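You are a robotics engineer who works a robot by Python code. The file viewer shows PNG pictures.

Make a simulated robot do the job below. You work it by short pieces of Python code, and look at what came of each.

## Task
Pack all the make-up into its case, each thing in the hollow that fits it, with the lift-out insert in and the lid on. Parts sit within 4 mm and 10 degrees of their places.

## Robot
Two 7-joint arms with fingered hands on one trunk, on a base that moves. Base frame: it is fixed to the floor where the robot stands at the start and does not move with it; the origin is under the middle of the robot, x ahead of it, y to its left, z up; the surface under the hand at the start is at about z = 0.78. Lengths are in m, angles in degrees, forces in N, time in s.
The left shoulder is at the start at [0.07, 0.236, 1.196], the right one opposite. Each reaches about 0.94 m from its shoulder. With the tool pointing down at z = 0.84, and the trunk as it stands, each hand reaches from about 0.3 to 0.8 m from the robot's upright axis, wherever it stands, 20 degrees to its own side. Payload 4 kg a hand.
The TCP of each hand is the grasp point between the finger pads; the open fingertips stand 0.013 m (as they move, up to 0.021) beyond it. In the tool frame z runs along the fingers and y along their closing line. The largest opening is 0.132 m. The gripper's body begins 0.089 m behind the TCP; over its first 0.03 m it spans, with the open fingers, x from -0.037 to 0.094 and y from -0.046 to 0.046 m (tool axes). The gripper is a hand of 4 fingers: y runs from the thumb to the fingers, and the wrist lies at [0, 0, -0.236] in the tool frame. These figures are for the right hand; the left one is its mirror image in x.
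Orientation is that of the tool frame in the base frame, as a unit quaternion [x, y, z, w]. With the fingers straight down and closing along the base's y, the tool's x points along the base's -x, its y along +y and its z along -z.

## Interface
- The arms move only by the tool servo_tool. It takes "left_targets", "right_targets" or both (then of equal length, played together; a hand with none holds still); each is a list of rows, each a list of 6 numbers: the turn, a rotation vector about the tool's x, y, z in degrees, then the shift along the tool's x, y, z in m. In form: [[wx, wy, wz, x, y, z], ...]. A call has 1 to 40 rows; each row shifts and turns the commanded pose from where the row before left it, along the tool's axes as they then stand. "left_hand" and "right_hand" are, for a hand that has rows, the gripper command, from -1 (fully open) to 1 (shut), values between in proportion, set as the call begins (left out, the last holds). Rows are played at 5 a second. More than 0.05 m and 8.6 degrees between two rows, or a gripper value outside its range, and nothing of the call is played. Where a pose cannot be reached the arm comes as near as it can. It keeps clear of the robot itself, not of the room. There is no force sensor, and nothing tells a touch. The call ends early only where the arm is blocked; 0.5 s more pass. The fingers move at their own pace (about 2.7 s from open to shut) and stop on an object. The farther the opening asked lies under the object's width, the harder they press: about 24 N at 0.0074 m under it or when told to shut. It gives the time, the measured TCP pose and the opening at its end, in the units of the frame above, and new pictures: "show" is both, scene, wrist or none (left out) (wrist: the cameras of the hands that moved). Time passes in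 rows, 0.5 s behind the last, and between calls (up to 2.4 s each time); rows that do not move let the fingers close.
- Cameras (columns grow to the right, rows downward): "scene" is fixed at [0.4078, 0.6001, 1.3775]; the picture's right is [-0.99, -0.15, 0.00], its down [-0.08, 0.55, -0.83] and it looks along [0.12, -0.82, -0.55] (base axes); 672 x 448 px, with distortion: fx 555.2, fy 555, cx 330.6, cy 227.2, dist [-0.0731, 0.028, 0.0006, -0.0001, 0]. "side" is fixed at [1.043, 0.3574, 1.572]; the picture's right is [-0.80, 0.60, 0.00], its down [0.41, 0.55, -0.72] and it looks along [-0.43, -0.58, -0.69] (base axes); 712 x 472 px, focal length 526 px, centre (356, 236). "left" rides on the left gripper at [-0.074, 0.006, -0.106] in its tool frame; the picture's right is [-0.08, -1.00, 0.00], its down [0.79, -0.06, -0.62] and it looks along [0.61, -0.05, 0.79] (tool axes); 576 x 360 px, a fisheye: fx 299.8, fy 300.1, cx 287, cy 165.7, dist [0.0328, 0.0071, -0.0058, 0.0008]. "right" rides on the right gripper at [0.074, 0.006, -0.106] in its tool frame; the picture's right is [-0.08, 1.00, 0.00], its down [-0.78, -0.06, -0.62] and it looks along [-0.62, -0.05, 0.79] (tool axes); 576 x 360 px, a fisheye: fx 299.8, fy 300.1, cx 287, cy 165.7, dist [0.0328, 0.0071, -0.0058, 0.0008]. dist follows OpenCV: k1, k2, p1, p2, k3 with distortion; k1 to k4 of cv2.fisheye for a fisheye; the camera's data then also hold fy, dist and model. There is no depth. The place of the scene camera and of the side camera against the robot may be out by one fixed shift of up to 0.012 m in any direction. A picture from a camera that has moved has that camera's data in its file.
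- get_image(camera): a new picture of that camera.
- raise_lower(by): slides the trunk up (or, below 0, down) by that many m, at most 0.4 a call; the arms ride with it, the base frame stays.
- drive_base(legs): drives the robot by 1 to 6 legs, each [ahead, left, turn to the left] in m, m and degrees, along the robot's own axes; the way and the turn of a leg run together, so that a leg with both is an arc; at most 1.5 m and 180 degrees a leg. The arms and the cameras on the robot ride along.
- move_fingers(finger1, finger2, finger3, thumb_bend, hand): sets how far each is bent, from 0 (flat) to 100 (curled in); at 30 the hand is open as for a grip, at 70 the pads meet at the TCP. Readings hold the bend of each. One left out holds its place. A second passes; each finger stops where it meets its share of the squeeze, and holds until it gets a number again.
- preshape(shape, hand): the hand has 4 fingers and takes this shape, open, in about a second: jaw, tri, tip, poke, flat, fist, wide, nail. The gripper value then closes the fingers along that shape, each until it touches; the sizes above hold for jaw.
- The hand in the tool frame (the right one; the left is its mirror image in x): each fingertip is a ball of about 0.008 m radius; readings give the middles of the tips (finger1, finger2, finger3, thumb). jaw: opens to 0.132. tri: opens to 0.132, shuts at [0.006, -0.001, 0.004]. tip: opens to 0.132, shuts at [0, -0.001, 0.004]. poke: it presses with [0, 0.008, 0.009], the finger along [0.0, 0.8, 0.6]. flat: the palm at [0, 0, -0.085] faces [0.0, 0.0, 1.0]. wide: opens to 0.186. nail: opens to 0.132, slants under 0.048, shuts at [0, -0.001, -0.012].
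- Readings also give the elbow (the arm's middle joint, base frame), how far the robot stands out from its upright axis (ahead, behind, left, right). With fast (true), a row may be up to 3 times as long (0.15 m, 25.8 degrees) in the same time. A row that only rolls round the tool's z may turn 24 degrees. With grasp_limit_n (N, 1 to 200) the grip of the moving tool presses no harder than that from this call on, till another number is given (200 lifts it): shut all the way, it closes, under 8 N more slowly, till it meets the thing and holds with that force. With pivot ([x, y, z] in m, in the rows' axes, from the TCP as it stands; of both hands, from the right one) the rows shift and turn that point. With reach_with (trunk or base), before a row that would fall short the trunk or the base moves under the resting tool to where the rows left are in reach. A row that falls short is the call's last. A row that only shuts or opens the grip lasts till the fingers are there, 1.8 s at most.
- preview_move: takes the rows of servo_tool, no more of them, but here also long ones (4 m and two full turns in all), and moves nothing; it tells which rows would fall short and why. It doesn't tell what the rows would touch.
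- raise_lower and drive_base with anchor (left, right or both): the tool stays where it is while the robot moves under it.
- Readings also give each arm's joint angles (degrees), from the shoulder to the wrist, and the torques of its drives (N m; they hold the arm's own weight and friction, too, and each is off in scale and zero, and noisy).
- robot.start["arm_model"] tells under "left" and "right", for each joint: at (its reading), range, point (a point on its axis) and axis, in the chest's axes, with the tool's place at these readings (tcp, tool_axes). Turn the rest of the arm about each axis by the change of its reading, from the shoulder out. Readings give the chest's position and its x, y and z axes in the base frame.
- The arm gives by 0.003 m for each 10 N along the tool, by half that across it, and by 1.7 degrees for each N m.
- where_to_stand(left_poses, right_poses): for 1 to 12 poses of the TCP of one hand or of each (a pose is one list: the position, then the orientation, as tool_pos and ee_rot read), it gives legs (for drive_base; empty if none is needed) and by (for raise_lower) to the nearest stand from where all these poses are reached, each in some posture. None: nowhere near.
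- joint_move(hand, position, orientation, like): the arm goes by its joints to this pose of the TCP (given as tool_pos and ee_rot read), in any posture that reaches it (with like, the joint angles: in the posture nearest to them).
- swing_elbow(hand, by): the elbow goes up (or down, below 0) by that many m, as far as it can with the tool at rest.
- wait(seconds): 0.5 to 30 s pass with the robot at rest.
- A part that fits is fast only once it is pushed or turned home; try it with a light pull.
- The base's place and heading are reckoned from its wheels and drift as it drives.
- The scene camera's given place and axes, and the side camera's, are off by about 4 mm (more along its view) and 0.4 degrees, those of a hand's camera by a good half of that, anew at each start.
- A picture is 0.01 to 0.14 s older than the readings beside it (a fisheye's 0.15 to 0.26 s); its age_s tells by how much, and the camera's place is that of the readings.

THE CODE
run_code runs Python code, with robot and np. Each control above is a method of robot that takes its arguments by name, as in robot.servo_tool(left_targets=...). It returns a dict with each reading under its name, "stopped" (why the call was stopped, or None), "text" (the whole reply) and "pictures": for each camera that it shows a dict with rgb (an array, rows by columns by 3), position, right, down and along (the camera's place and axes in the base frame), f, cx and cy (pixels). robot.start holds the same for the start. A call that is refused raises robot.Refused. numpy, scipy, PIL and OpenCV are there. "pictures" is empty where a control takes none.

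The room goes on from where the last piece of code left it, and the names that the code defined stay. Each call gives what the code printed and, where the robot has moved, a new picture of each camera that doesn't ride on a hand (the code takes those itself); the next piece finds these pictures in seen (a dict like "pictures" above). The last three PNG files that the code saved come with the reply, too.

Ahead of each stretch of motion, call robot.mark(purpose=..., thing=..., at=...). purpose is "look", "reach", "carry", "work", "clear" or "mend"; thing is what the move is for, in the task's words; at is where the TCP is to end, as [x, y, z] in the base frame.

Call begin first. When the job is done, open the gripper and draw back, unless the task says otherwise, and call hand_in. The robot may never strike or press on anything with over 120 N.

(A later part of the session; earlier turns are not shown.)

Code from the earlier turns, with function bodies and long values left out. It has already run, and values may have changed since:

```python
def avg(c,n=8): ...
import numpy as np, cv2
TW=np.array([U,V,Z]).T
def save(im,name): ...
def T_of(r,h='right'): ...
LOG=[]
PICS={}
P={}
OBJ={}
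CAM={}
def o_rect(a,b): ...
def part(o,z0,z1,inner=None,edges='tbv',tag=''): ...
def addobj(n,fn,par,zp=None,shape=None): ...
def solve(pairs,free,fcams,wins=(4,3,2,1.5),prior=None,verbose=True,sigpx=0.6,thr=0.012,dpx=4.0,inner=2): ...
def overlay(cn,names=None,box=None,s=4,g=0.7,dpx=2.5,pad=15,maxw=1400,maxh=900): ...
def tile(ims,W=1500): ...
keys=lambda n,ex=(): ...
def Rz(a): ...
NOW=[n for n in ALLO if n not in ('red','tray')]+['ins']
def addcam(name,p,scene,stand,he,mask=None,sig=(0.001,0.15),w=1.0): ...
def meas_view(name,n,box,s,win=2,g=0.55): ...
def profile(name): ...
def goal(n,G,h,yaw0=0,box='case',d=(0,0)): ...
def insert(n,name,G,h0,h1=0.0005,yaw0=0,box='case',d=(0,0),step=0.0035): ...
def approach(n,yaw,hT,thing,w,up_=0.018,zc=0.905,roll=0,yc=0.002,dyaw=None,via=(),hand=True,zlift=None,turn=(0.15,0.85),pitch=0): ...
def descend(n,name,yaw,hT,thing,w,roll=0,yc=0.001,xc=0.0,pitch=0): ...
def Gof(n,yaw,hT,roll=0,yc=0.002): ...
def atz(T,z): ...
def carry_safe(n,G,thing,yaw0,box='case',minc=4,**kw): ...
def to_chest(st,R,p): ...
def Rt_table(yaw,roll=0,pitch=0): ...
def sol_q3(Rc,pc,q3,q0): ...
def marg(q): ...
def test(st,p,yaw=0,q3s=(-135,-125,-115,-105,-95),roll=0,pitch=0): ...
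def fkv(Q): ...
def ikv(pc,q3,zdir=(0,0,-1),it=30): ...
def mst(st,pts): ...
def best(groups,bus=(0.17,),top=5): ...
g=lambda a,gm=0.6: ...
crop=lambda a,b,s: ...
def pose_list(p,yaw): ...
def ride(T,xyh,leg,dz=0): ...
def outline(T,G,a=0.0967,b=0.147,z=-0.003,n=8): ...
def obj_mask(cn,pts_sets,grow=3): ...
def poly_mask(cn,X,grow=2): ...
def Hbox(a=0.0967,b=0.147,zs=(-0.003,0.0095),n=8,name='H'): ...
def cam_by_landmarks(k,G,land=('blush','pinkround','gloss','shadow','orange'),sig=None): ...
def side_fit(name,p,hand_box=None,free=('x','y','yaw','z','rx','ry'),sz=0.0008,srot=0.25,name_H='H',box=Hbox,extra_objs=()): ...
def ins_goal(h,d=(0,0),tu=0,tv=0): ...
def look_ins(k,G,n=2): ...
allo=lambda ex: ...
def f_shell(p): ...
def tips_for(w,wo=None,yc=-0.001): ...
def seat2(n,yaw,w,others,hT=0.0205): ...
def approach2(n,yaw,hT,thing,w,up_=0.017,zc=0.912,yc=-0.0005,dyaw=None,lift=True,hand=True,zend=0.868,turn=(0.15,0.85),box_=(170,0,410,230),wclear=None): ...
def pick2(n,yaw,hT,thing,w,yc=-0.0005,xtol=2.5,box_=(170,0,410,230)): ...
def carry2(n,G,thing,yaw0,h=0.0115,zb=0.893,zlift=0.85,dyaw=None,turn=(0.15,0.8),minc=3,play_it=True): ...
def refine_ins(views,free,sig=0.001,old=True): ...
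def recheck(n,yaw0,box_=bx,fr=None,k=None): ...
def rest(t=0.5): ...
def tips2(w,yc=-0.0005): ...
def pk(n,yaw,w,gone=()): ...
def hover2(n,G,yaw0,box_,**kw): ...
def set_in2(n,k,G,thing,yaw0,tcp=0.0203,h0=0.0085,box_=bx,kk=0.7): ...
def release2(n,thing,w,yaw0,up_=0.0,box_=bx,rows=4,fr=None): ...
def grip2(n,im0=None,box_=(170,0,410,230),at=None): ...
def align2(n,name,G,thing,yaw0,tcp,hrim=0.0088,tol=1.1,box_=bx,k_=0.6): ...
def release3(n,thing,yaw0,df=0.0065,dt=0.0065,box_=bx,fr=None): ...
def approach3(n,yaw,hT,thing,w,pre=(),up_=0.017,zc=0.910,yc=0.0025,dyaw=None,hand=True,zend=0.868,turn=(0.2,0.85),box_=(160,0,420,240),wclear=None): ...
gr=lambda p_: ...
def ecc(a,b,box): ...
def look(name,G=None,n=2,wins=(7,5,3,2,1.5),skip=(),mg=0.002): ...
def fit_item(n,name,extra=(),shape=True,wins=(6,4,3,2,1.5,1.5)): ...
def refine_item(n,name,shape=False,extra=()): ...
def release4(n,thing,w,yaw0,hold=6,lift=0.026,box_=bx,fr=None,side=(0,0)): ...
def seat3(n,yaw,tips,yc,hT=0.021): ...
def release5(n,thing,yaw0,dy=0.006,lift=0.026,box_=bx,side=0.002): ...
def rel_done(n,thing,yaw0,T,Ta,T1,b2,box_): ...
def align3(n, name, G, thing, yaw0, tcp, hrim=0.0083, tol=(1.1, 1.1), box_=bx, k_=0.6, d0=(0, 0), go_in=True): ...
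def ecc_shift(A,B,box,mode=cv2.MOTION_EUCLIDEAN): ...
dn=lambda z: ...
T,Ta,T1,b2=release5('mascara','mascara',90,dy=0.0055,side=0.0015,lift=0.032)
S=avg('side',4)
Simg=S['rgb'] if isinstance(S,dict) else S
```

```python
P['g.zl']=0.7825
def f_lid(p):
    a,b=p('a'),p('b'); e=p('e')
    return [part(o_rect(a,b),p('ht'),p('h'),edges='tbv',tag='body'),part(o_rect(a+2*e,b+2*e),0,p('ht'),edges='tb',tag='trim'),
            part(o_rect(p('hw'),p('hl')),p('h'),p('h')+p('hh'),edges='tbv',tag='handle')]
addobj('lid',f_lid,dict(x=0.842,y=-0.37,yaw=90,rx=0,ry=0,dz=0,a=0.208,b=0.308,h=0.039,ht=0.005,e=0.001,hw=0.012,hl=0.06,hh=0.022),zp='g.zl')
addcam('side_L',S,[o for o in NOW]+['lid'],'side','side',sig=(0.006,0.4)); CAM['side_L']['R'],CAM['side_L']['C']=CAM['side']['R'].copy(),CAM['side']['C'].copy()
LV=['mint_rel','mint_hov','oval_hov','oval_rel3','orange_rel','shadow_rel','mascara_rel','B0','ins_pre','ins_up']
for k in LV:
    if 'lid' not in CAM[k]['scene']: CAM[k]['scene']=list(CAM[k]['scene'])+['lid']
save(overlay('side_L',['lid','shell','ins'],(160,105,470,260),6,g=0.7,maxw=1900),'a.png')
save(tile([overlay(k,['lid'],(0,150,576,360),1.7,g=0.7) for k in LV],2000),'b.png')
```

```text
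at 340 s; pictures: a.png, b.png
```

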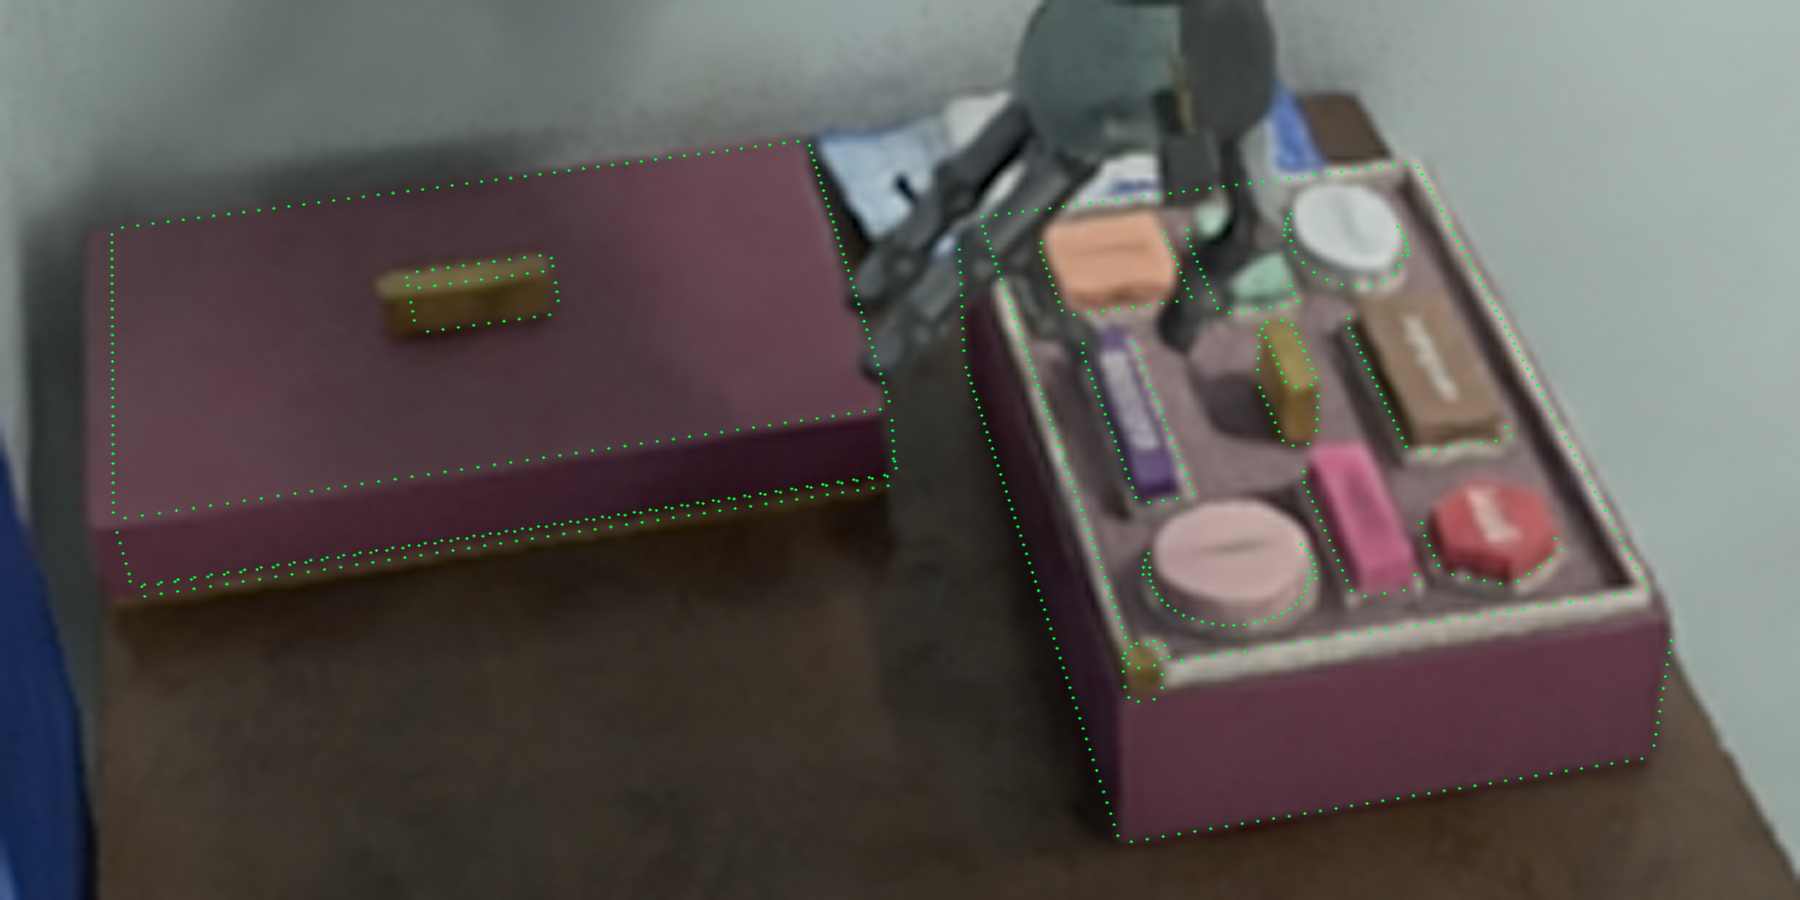

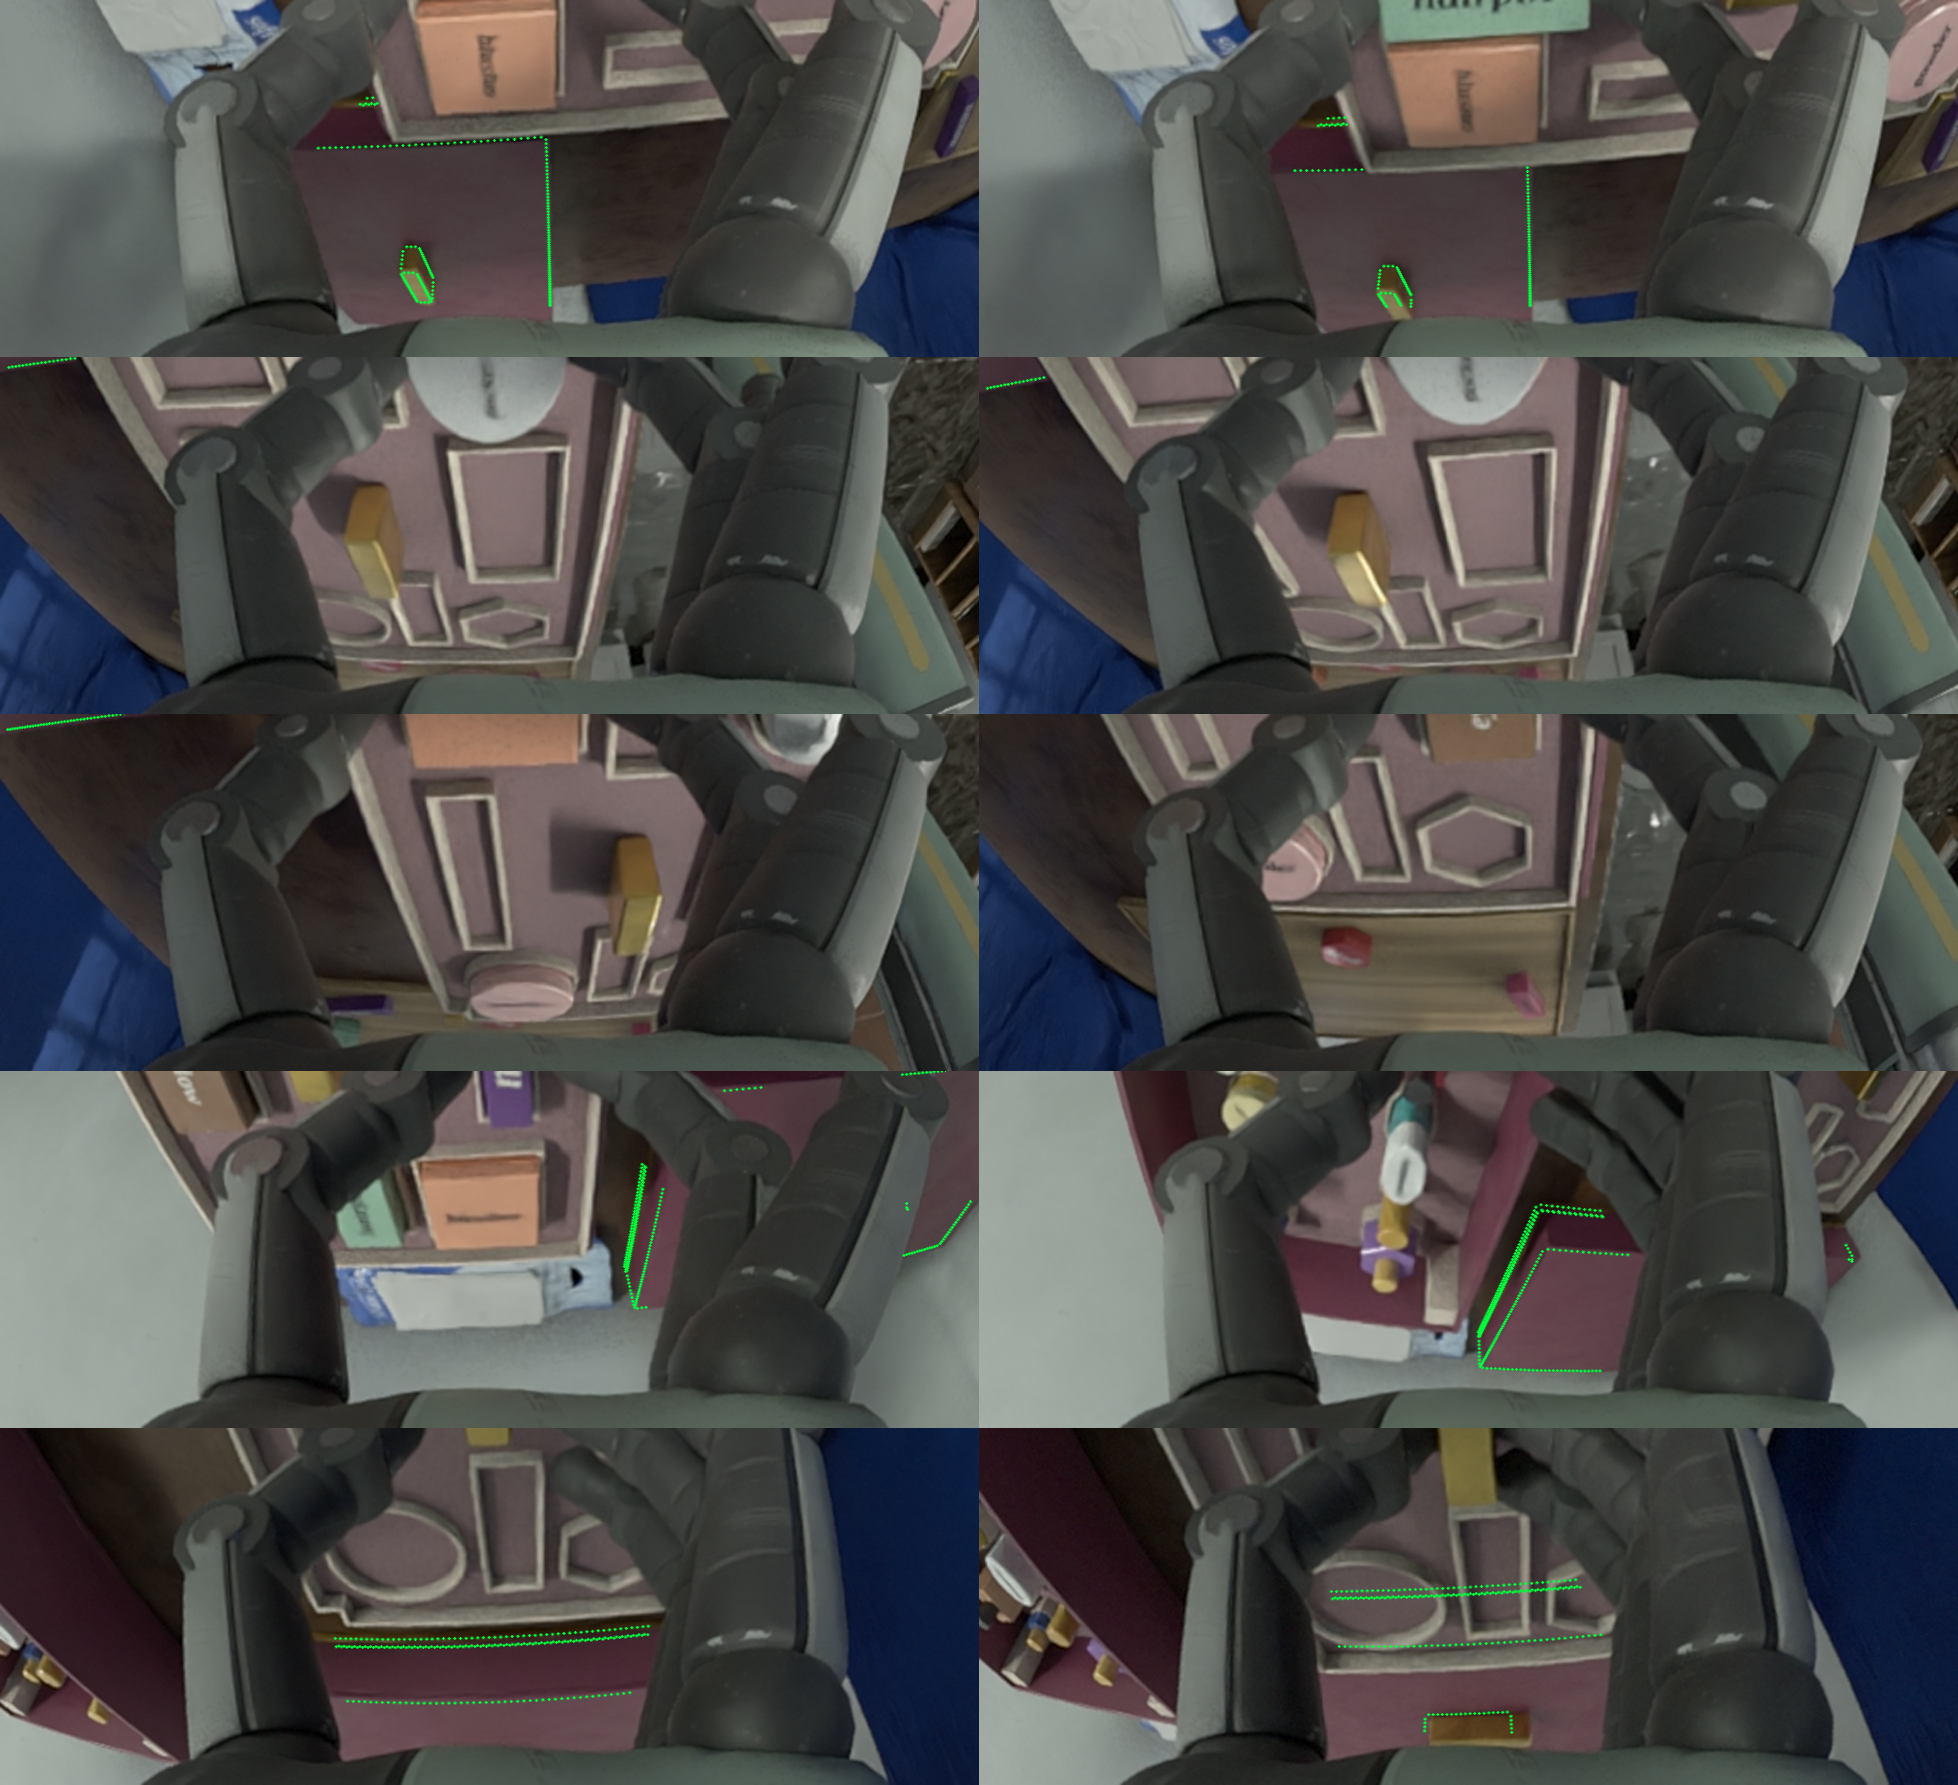

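```python
P.update({'lid.x':0.848,'lid.y':-0.368,'lid.a':0.214,'lid.b':0.316,'lid.hl':0.069,'lid.h':0.040})
LV=['side_L','mint_rel','mint_hov','oval_hov','oval_rel3','orange_rel','orange_hov','mascara_rel','mascara_hov','B0','ins_pre','gloss_rel']
for k in LV:
    if 'lid' not in CAM[k]['scene']: CAM[k]['scene']=list(CAM[k]['scene'])+['lid']
m=np.zeros(CAM['side_L']['img'].shape[:2],bool); m[100:175,300:385]=True; CAM['side_L']['mask']=m
fr=['lid.'+k for k in ('x','y','yaw','a','b','h','hl','hw','hh')]
st_,sd=solve([(k,'lid') for k in LV],fr,[],wins=(5,4,3,2,1.5),dpx=2,thr=0.006)
print({k:(round(P[k]*(1 if 'yaw' in k else 1000),1),round(sd[k]*(1 if 'yaw' in k else 1000),2)) for k in fr}); print(st_)
save(meas_view('side_L','lid',(165,115,330,225),8),'a.png')
save(tile([overlay('mint_rel',['lid'],(150,190,360,360),4,g=0.6),overlay('B0',['lid'],(270,200,540,340),4,g=0.6),overlay('ins_pre',['lid'],(170,240,400,340),4,g=0.6),overlay('mascara_rel',['lid'],(350,100,576,300),4,g=0.6),overlay('orange_rel',['lid'],(0,0,230,170),4,g=0.6)],2000),'b.png')
```

```text
{'lid.x': (np.float64(848.7), np.float64(0.11)), 'lid.y': (np.float64(-370.2), np.float64(0.12)), 'lid.yaw': (np.float64(90.2), np.float64(0.03)), 'lid.a': (np.float64(214.1), np.float64(0.26)), 'lid.b': (np.float64(315.9), np.float64(0.23)), 'lid.h': (np.float64(38.7), np.float64(0.07)), 'lid.hl': (np.float64(68.9), np.float64(0.83)), 'lid.hw': (np.float64(14.6), np.float64(0.28)), 'lid.hh': (np.float64(21.5), np.float64(0.21))}
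{('side_L', 'lid'): (396, 421, 0.2353790731435227), ('mint_rel', 'lid'): (234, 239, 0.473951423670194), ('mint_hov', 'lid'): (170, 176, 0.5585629025994977), ('oval_hov', 'lid'): (97, 99, 0.39623059544083444), ('oval_rel3', 'lid'): (80, 82, 0.675770195885427), ('orange_rel', 'lid'): (166, 260, 0.24195629128091425), ('orange_hov', 'lid'): (186, 252, 0.47630360190984544), ('mascara_rel', 'lid'): (297, 406, 0.8415621111777704), ('mascara_hov', 'lid'): (207, 288, 0.5920463823429616), ('B0', 'lid'): (334, 377, 0.48305544435595726), ('ins_pre', 'lid'): (244, 268, 0.7001012131373601), ('gloss_rel', 'lid'): (294, 398, 0.5381282921792557)}
at 340 s; pictures: a.png
```

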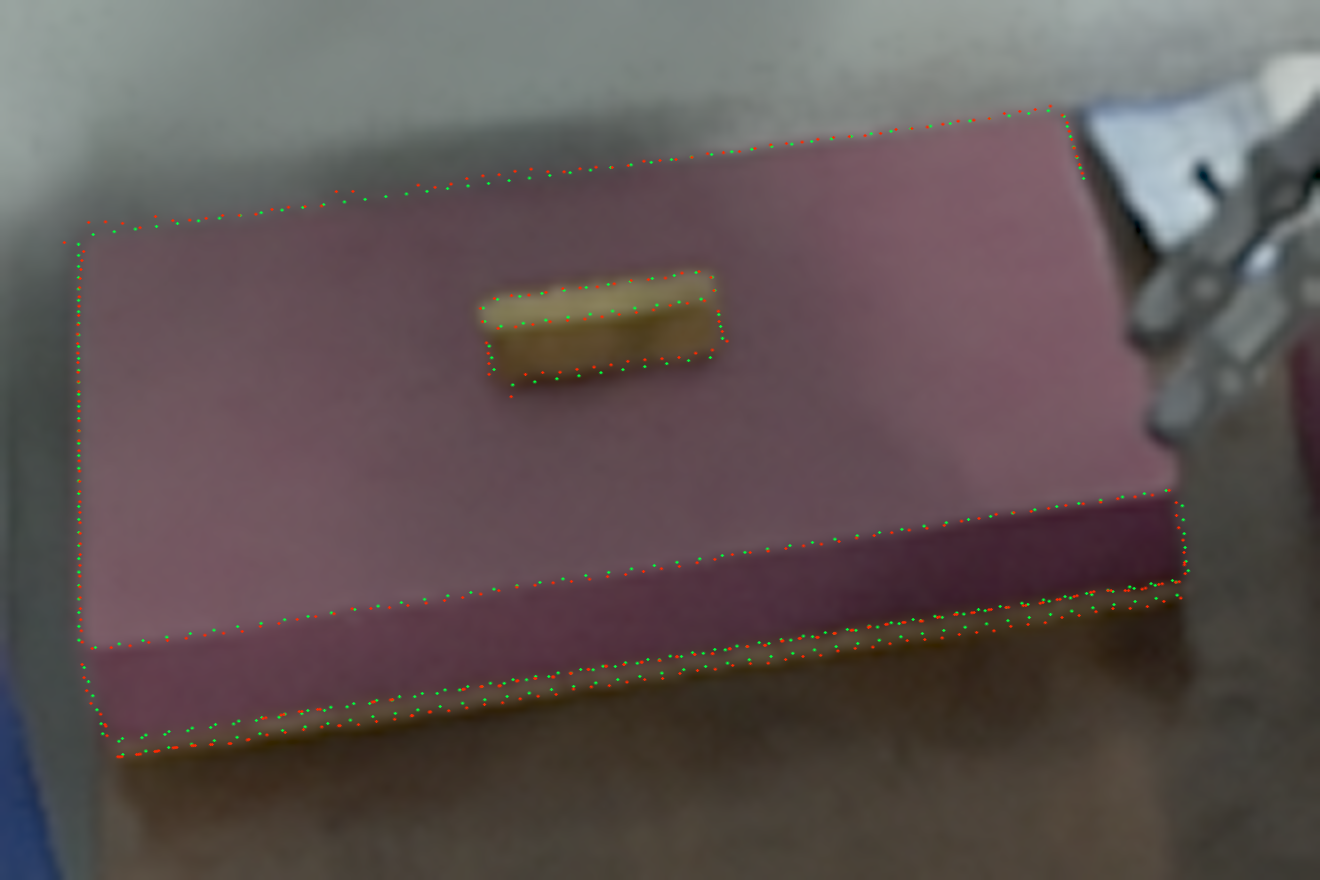

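```python
save(np.vstack([overlay('ins_pre',['lid'],(170,245,400,325),8,g=0.55,maxw=1900),g(crop(PICS['ins_pre']['rgb'],(170,245,400,325),8),0.55)]),'a.png')
save(np.hstack([overlay('B0',['lid'],(280,210,390,330),8,g=0.55,maxw=1900,maxh=1000),g(crop(PICS['B0']['rgb'],(280,210,390,330),8),0.55)]),'b.png')
save(np.hstack([overlay('orange_rel',['lid'],(0,0,200,170),4.8,g=0.55),g(crop(PICS['orange_rel']['rgb'],(0,0,200,170),4.8),0.55)]),'c.png')
```

```text
at 340 s; pictures: a.png, b.png, c.png
```

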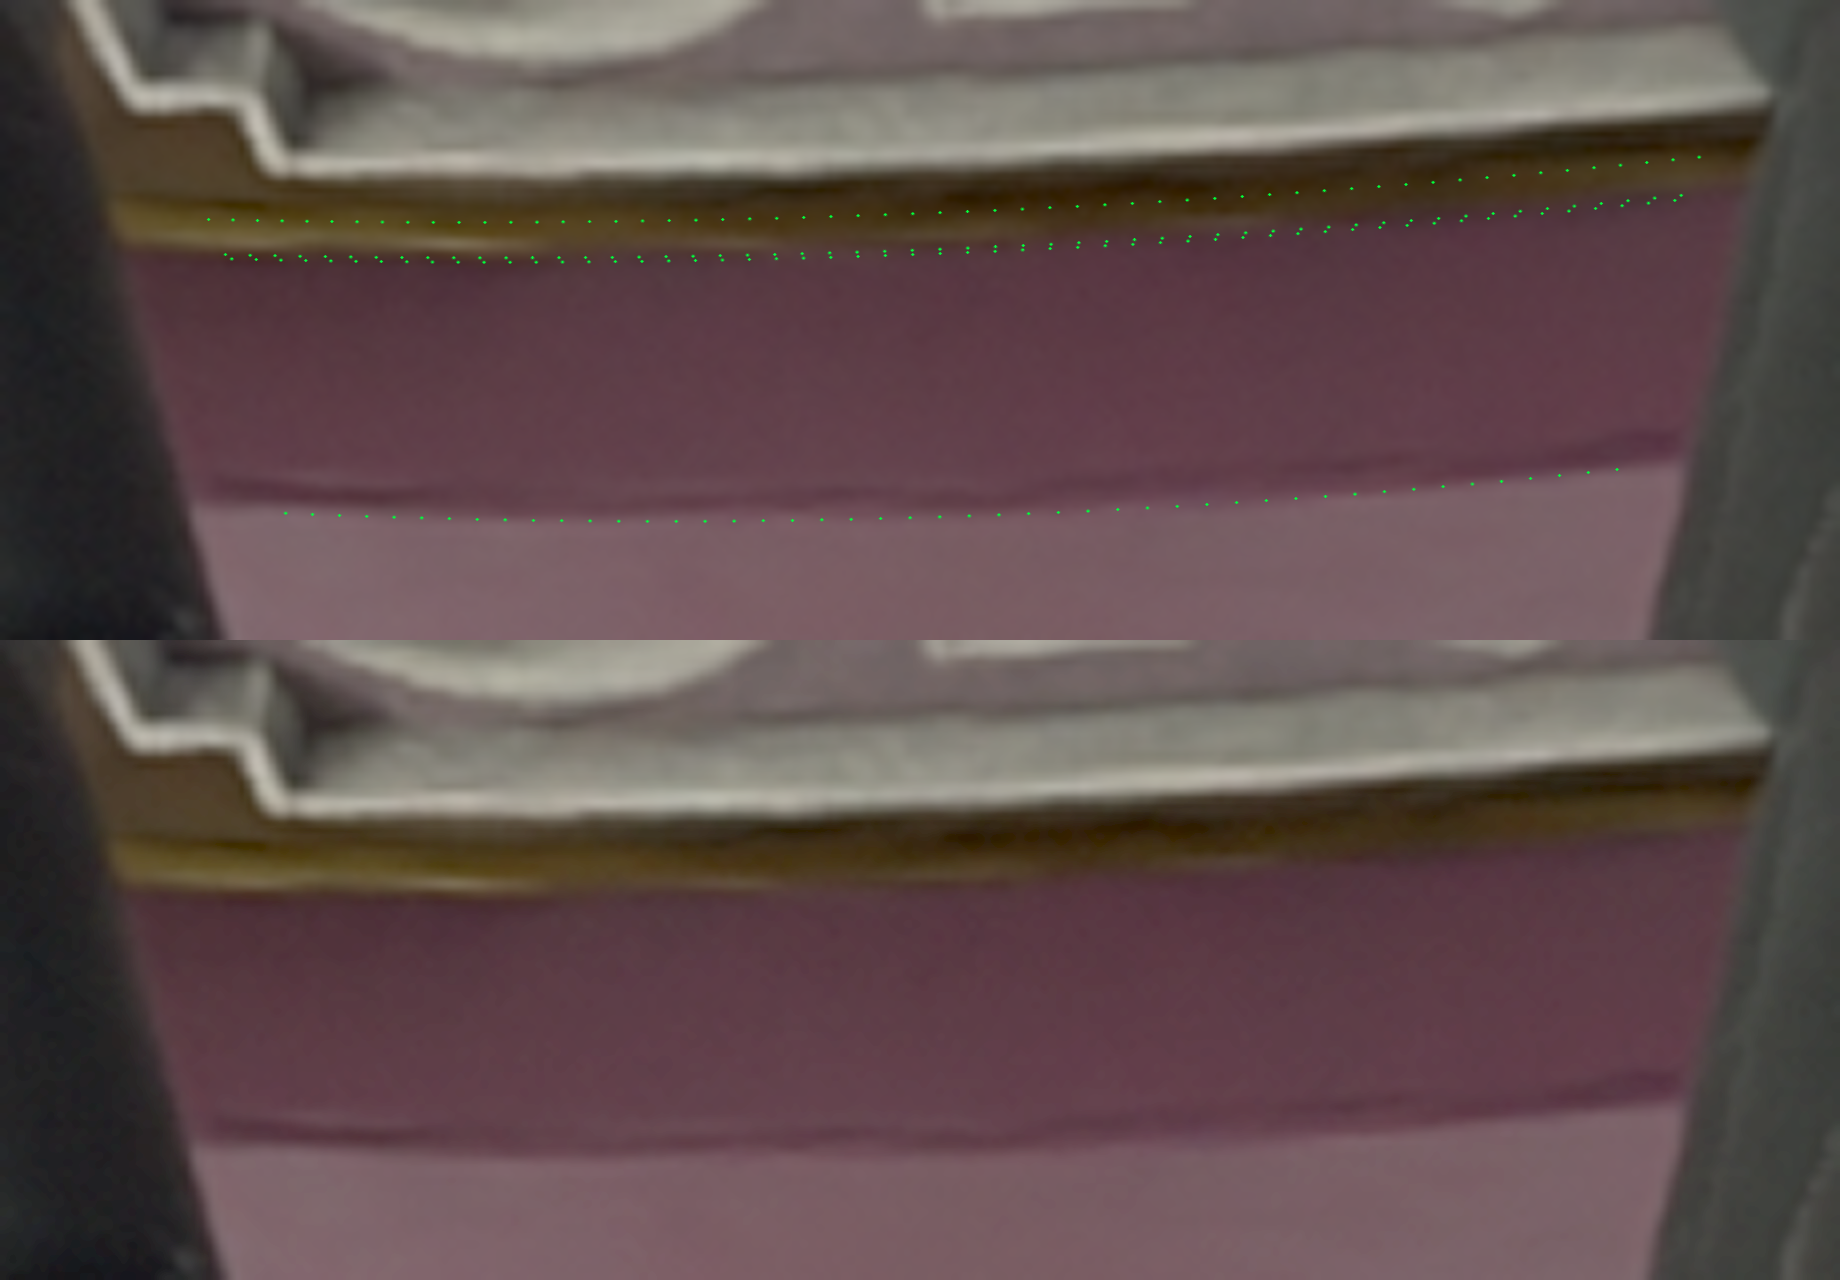

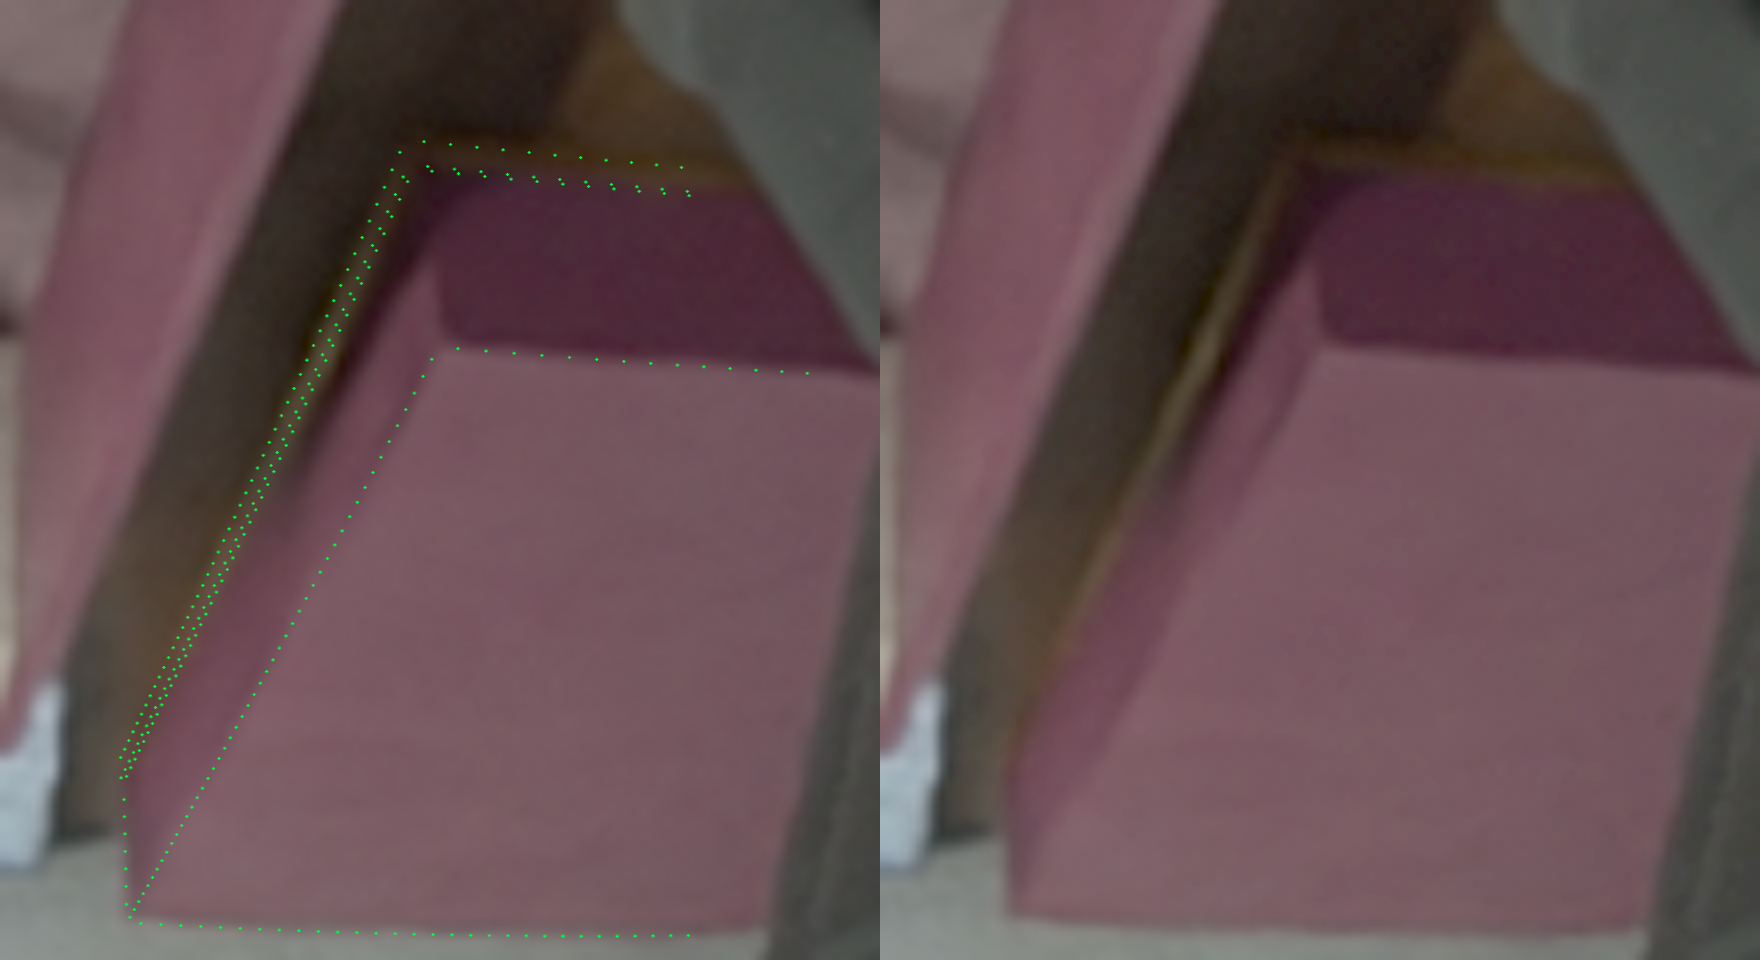

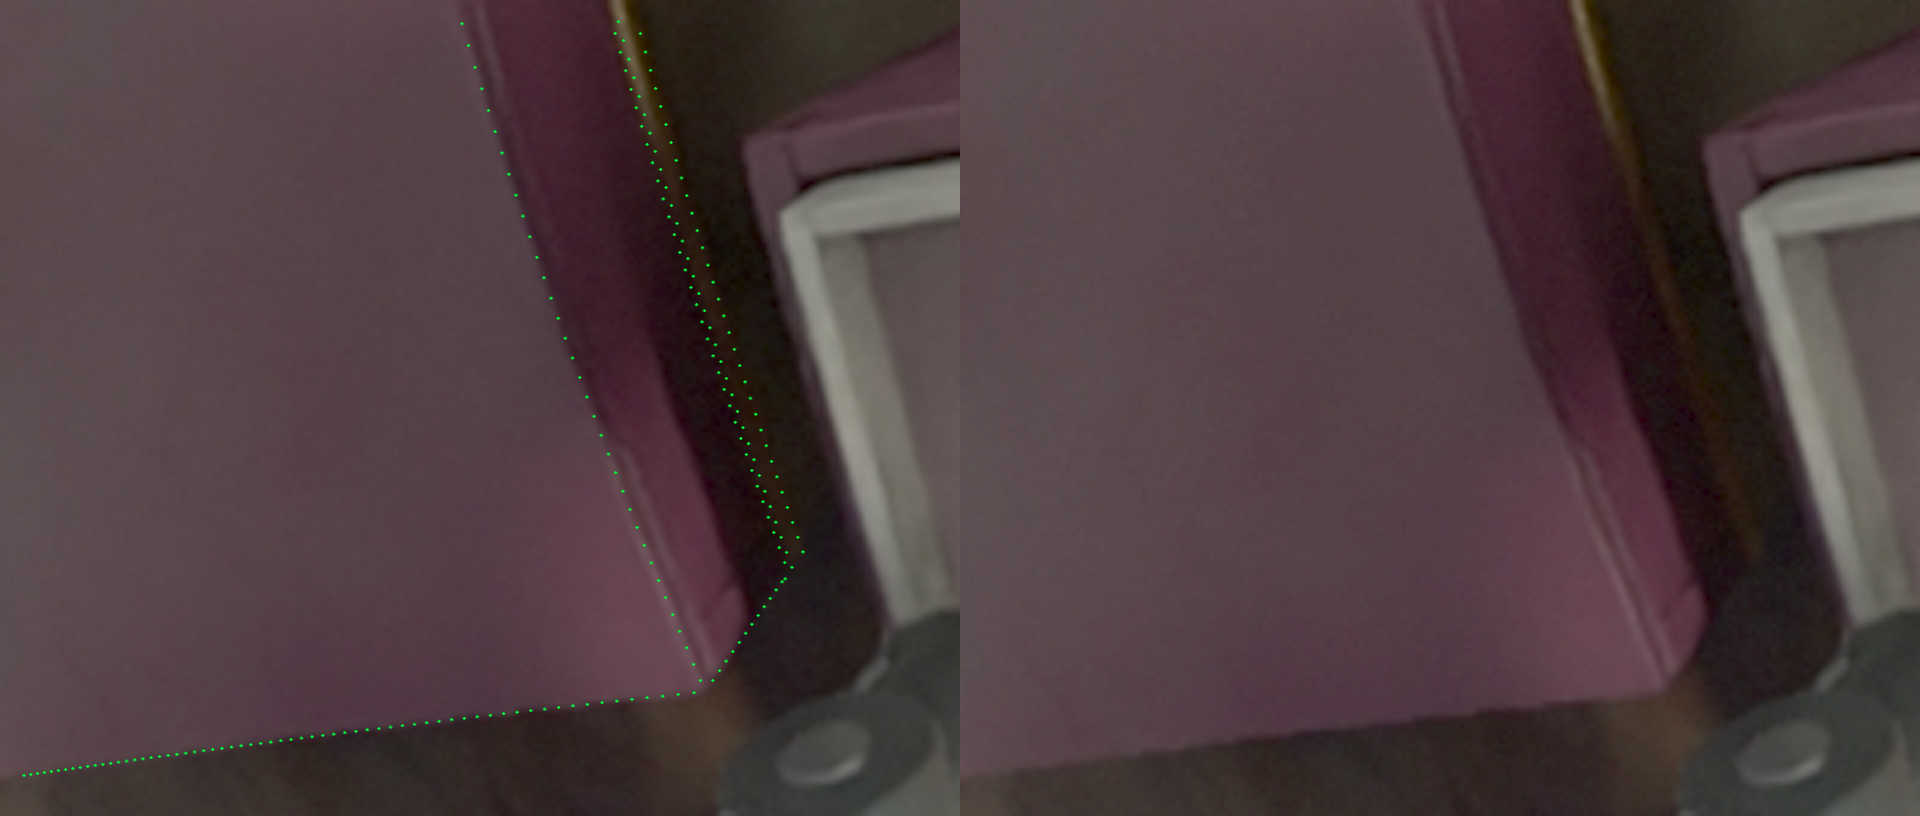

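```python
import types
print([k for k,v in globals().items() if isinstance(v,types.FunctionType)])
r=LOG[-1]; print({k:v for k,v in r.items() if k not in ('cmd','text')})
seen_=set()
for r in LOG:
    if r.get('time',0)>200 and r.get('tag','').startswith(('hover','pre','lift','at ins','in ins')):
        p=np.array(r['right_tool_pos'] if 'right_tool_pos' in r else T_of(r,'right')[1])@TW; e=np.array(r['right_elbow'])@TW
        print(r['tag'],np.round(p,3),np.round(e,3),np.round(r['right_joints'] if 'right_joints' in r else 0))
```

```text
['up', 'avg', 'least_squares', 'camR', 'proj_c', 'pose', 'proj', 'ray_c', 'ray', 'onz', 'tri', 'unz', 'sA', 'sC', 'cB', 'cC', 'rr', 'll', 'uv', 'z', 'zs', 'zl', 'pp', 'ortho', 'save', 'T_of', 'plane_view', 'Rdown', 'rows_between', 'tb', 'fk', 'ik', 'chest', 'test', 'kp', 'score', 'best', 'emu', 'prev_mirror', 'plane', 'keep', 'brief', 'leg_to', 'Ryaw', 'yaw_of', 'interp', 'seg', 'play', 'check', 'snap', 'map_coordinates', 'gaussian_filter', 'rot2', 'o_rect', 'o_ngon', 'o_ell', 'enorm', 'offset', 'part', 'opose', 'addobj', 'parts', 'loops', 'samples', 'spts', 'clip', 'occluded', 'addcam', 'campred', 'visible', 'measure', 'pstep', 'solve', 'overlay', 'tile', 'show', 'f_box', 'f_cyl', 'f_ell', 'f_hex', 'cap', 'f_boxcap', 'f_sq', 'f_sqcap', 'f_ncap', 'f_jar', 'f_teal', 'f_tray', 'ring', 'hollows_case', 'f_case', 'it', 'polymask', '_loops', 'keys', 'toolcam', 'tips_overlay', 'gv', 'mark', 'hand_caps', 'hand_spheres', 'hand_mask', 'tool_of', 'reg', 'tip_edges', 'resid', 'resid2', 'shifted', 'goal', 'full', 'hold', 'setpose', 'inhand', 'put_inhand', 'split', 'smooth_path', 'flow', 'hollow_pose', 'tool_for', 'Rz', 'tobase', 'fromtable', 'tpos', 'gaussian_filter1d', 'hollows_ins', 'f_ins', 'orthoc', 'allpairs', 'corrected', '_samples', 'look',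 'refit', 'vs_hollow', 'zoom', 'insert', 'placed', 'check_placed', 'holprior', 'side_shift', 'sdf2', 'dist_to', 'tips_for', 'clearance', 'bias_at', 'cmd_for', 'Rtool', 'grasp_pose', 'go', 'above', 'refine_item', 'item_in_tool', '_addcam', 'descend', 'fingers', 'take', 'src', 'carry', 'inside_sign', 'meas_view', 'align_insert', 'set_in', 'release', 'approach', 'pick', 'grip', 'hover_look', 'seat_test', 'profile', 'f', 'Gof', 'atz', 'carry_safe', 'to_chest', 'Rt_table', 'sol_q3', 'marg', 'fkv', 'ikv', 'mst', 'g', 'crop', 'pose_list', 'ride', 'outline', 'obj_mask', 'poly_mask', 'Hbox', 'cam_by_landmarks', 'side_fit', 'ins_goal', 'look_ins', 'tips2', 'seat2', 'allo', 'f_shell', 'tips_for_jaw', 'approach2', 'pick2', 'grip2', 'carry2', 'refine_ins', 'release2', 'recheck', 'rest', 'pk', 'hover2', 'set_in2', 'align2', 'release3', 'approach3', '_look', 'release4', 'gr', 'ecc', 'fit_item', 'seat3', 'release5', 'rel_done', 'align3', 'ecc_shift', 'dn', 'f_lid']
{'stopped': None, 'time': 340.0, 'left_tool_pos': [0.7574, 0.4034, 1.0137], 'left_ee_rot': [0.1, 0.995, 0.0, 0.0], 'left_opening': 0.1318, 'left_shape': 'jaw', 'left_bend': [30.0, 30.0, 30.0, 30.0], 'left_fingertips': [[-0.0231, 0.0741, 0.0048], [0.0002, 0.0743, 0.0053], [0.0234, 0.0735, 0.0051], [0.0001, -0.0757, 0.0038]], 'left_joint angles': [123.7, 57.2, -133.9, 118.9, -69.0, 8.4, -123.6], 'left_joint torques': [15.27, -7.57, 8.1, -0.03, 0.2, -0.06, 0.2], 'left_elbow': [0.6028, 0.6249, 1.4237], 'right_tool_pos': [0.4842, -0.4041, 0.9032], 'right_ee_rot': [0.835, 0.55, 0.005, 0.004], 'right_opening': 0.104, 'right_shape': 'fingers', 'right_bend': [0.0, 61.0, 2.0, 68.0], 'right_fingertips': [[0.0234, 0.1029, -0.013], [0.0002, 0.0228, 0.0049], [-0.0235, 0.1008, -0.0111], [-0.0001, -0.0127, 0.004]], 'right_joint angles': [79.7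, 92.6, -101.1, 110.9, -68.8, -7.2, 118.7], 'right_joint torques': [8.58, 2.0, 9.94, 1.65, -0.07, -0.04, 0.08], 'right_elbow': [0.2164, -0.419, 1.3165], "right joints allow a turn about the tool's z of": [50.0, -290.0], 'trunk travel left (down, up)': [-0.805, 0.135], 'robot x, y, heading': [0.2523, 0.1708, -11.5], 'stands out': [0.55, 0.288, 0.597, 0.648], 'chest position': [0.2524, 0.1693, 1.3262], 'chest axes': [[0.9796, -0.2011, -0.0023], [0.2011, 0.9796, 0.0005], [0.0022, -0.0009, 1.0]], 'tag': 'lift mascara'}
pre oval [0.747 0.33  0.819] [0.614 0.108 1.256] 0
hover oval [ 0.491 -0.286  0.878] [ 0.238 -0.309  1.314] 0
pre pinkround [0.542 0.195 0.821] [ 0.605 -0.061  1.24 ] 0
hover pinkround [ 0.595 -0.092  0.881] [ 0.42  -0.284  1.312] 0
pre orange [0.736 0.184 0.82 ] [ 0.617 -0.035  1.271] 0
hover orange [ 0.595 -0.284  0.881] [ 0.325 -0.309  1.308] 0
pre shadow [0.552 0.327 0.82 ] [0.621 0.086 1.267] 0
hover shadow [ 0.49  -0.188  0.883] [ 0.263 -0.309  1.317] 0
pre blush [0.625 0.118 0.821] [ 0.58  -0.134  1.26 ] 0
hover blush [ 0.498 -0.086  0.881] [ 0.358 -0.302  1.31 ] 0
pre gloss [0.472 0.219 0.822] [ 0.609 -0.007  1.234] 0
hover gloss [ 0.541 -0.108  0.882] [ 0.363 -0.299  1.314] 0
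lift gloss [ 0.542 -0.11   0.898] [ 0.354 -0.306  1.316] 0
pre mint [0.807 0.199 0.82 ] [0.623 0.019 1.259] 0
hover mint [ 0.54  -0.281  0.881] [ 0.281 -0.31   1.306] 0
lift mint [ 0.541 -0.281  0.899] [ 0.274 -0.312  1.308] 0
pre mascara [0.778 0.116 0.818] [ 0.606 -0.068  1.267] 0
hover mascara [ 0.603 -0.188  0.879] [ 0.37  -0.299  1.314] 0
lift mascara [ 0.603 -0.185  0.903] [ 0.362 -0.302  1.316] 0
at 340 s; pictures: none, as the robot has not moved
```

```python
print('q3 seen',[round(r['right_joint angles'][2]) for r in LOG[-60:] if 'right_joint angles' in r][::3])
ptsL=np.array([(0.8487,-0.3702,0.838),(0.8487,-0.3702,0.87),(0.74,-0.27,0.945),(0.542,-0.189,0.945),(0.542,-0.189,0.897)])
def stand_eval(st,q3=-114,pts=ptsL):
    bu,bv,hd,cz=st; pc=(pts-[bu,bv,cz])@Rz(hd); m,Q,E=ikv(pc,q3); Et=E@Rz(hd).T+[bu,bv,cz]; return m,Q,Et
for st in [(0.166,0.255,11,1.326),(0.17,0.16,11,1.326),(0.17,0.12,11,1.326),(0.17,0.12,11,1.29),(0.17,0.12,20,1.326),(0.17,0.08,11,1.326),(0.17,0.08,20,1.326),(0.17,0.08,11,1.29),(0.17,0.04,11,1.326),(0.17,0.04,20,1.326),(0.17,0.08,30,1.326),(0.17,0.04,30,1.326)]:
    for q3 in (-114,):
        m,Q,E=stand_eval(st,q3); print(st,q3,'marg',np.round(m),'q4',np.round(Q[:,3]),'q5',np.round(Q[:,4]),'q2',np.round(Q[:,1]),'elbow v',np.round(E[:,1],2))
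```

```text
q3 seen [-113, -113, -114, -113, -114, -117, -118, -118, -116, -111, -111, -109, -118, -118, -115, -114, -118, -113, -104, -105]
(0.166, 0.255, 11, 1.326) -114 marg [-30. -30.  10.   2.  15.] q4 [  3.   3.  69. 121. 118.] q5 [-59. -63. -74. -82. -69.] q2 [ 42.  42.  73. 104. 100.] elbow v [-0.15 -0.15 -0.25 -0.31 -0.31]
(0.17, 0.16, 11, 1.326) -114 marg [-30. -30.  10.   5.  15.] q4 [ 27.  27.  85. 133. 128.] q5 [-60. -65. -74. -79. -69.] q2 [46. 47. 71. 92. 90.] elbow v [-0.21 -0.21 -0.34 -0.4  -0.39]
(0.17, 0.12, 11, 1.326) -114 marg [-30. -30.  10.   6.  13.] q4 [ 27.  27.  89. 136. 131.] q5 [-62. -67. -74. -78. -69.] q2 [43. 44. 69. 85. 83.] elbow v [-0.23 -0.23 -0.38 -0.42 -0.42]
(0.17, 0.12, 11, 1.29) -114 marg [-30. -30.   6.   0.   8.] q4 [ 27.  15.  91. 139. 135.] q5 [-67. -74. -78. -84. -76.] q2 [44. 39. 69. 87. 85.] elbow v [-0.23 -0.25 -0.38 -0.43 -0.42]
(0.17, 0.12, 20, 1.326) -114 marg [13. 17.  8.  3.  9.] q4 [ 32.  38.  95. 140. 135.] q5 [-60. -64. -76. -81. -68.] q2 [ 57.  61.  85. 103.  99.] elbow v [-0.27 -0.28 -0.38 -0.42 -0.41]
(0.17, 0.08, 11, 1.326) -114 marg [ 7. 14. 11.  6. 11.] q4 [ 22.  33.  93. 138. 133.] q5 [-65. -67. -73. -77. -70.] q2 [38. 44. 66. 77. 75.] elbow v [-0.27 -0.3  -0.4  -0.44 -0.44]
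(0.17, 0.08, 20, 1.326) -114 marg [21. 20.  8.  1.  7.] q4 [ 45.  49.  99. 143. 137.] q5 [-60. -64. -76. -79. -69.] q2 [60. 62. 81. 94. 91.] elbow v [-0.32 -0.33 -0.41 -0.44 -0.44]
(0.17, 0.08, 11, 1.29) -114 marg [14. 14.  6.  2.  7.] q4 [ 34.  39.  94. 141. 137.] q5 [-67. -70. -78. -82. -75.] q2 [44. 47. 66. 78. 77.] elbow v [-0.3  -0.32 -0.41 -0.45 -0.44]
(0.17, 0.04, 11, 1.326) -114 marg [17. 18. 11.  5. 10.] q4 [ 38.  44.  95. 139. 134.] q5 [-63. -66. -73. -76. -71.] q2 [42. 45. 62. 69. 67.] elbow v [-0.33 -0.35 -0.43 -0.46 -0.45]
(0.17, 0.04, 20, 1.326) -114 marg [24. 20.  9. -0.  5.] q4 [ 52.  56. 102. 144. 139.] q5 [-60. -64. -75. -78. -70.] q2 [60. 62. 78. 84. 82.] elbow v [-0.36 -0.37 -0.44 -0.46 -0.45]
(0.17, 0.08, 30, 1.326) -114 marg [27. 22.  3. -2.  4.] q4 [ 54.  57. 103. 146. 140.] q5 [-56. -62. -81. -83. -64.] q2 [ 77.  79.  99. 115. 109.] elbow v [-0.33 -0.34 -0.4  -0.43 -0.43]
(0.17, 0.04, 30, 1.326) -114 marg [27. 22.  5. -4.  2.] q4 [ 61.  64. 106. 148. 142.] q5 [-57. -62. -79. -80. -66.] q2 [ 77.  79.  96. 104.  99.] elbow v [-0.37 -0.38 -0.43 -0.46 -0.45]
at 340 s; pictures: none, as the robot has not moved
```

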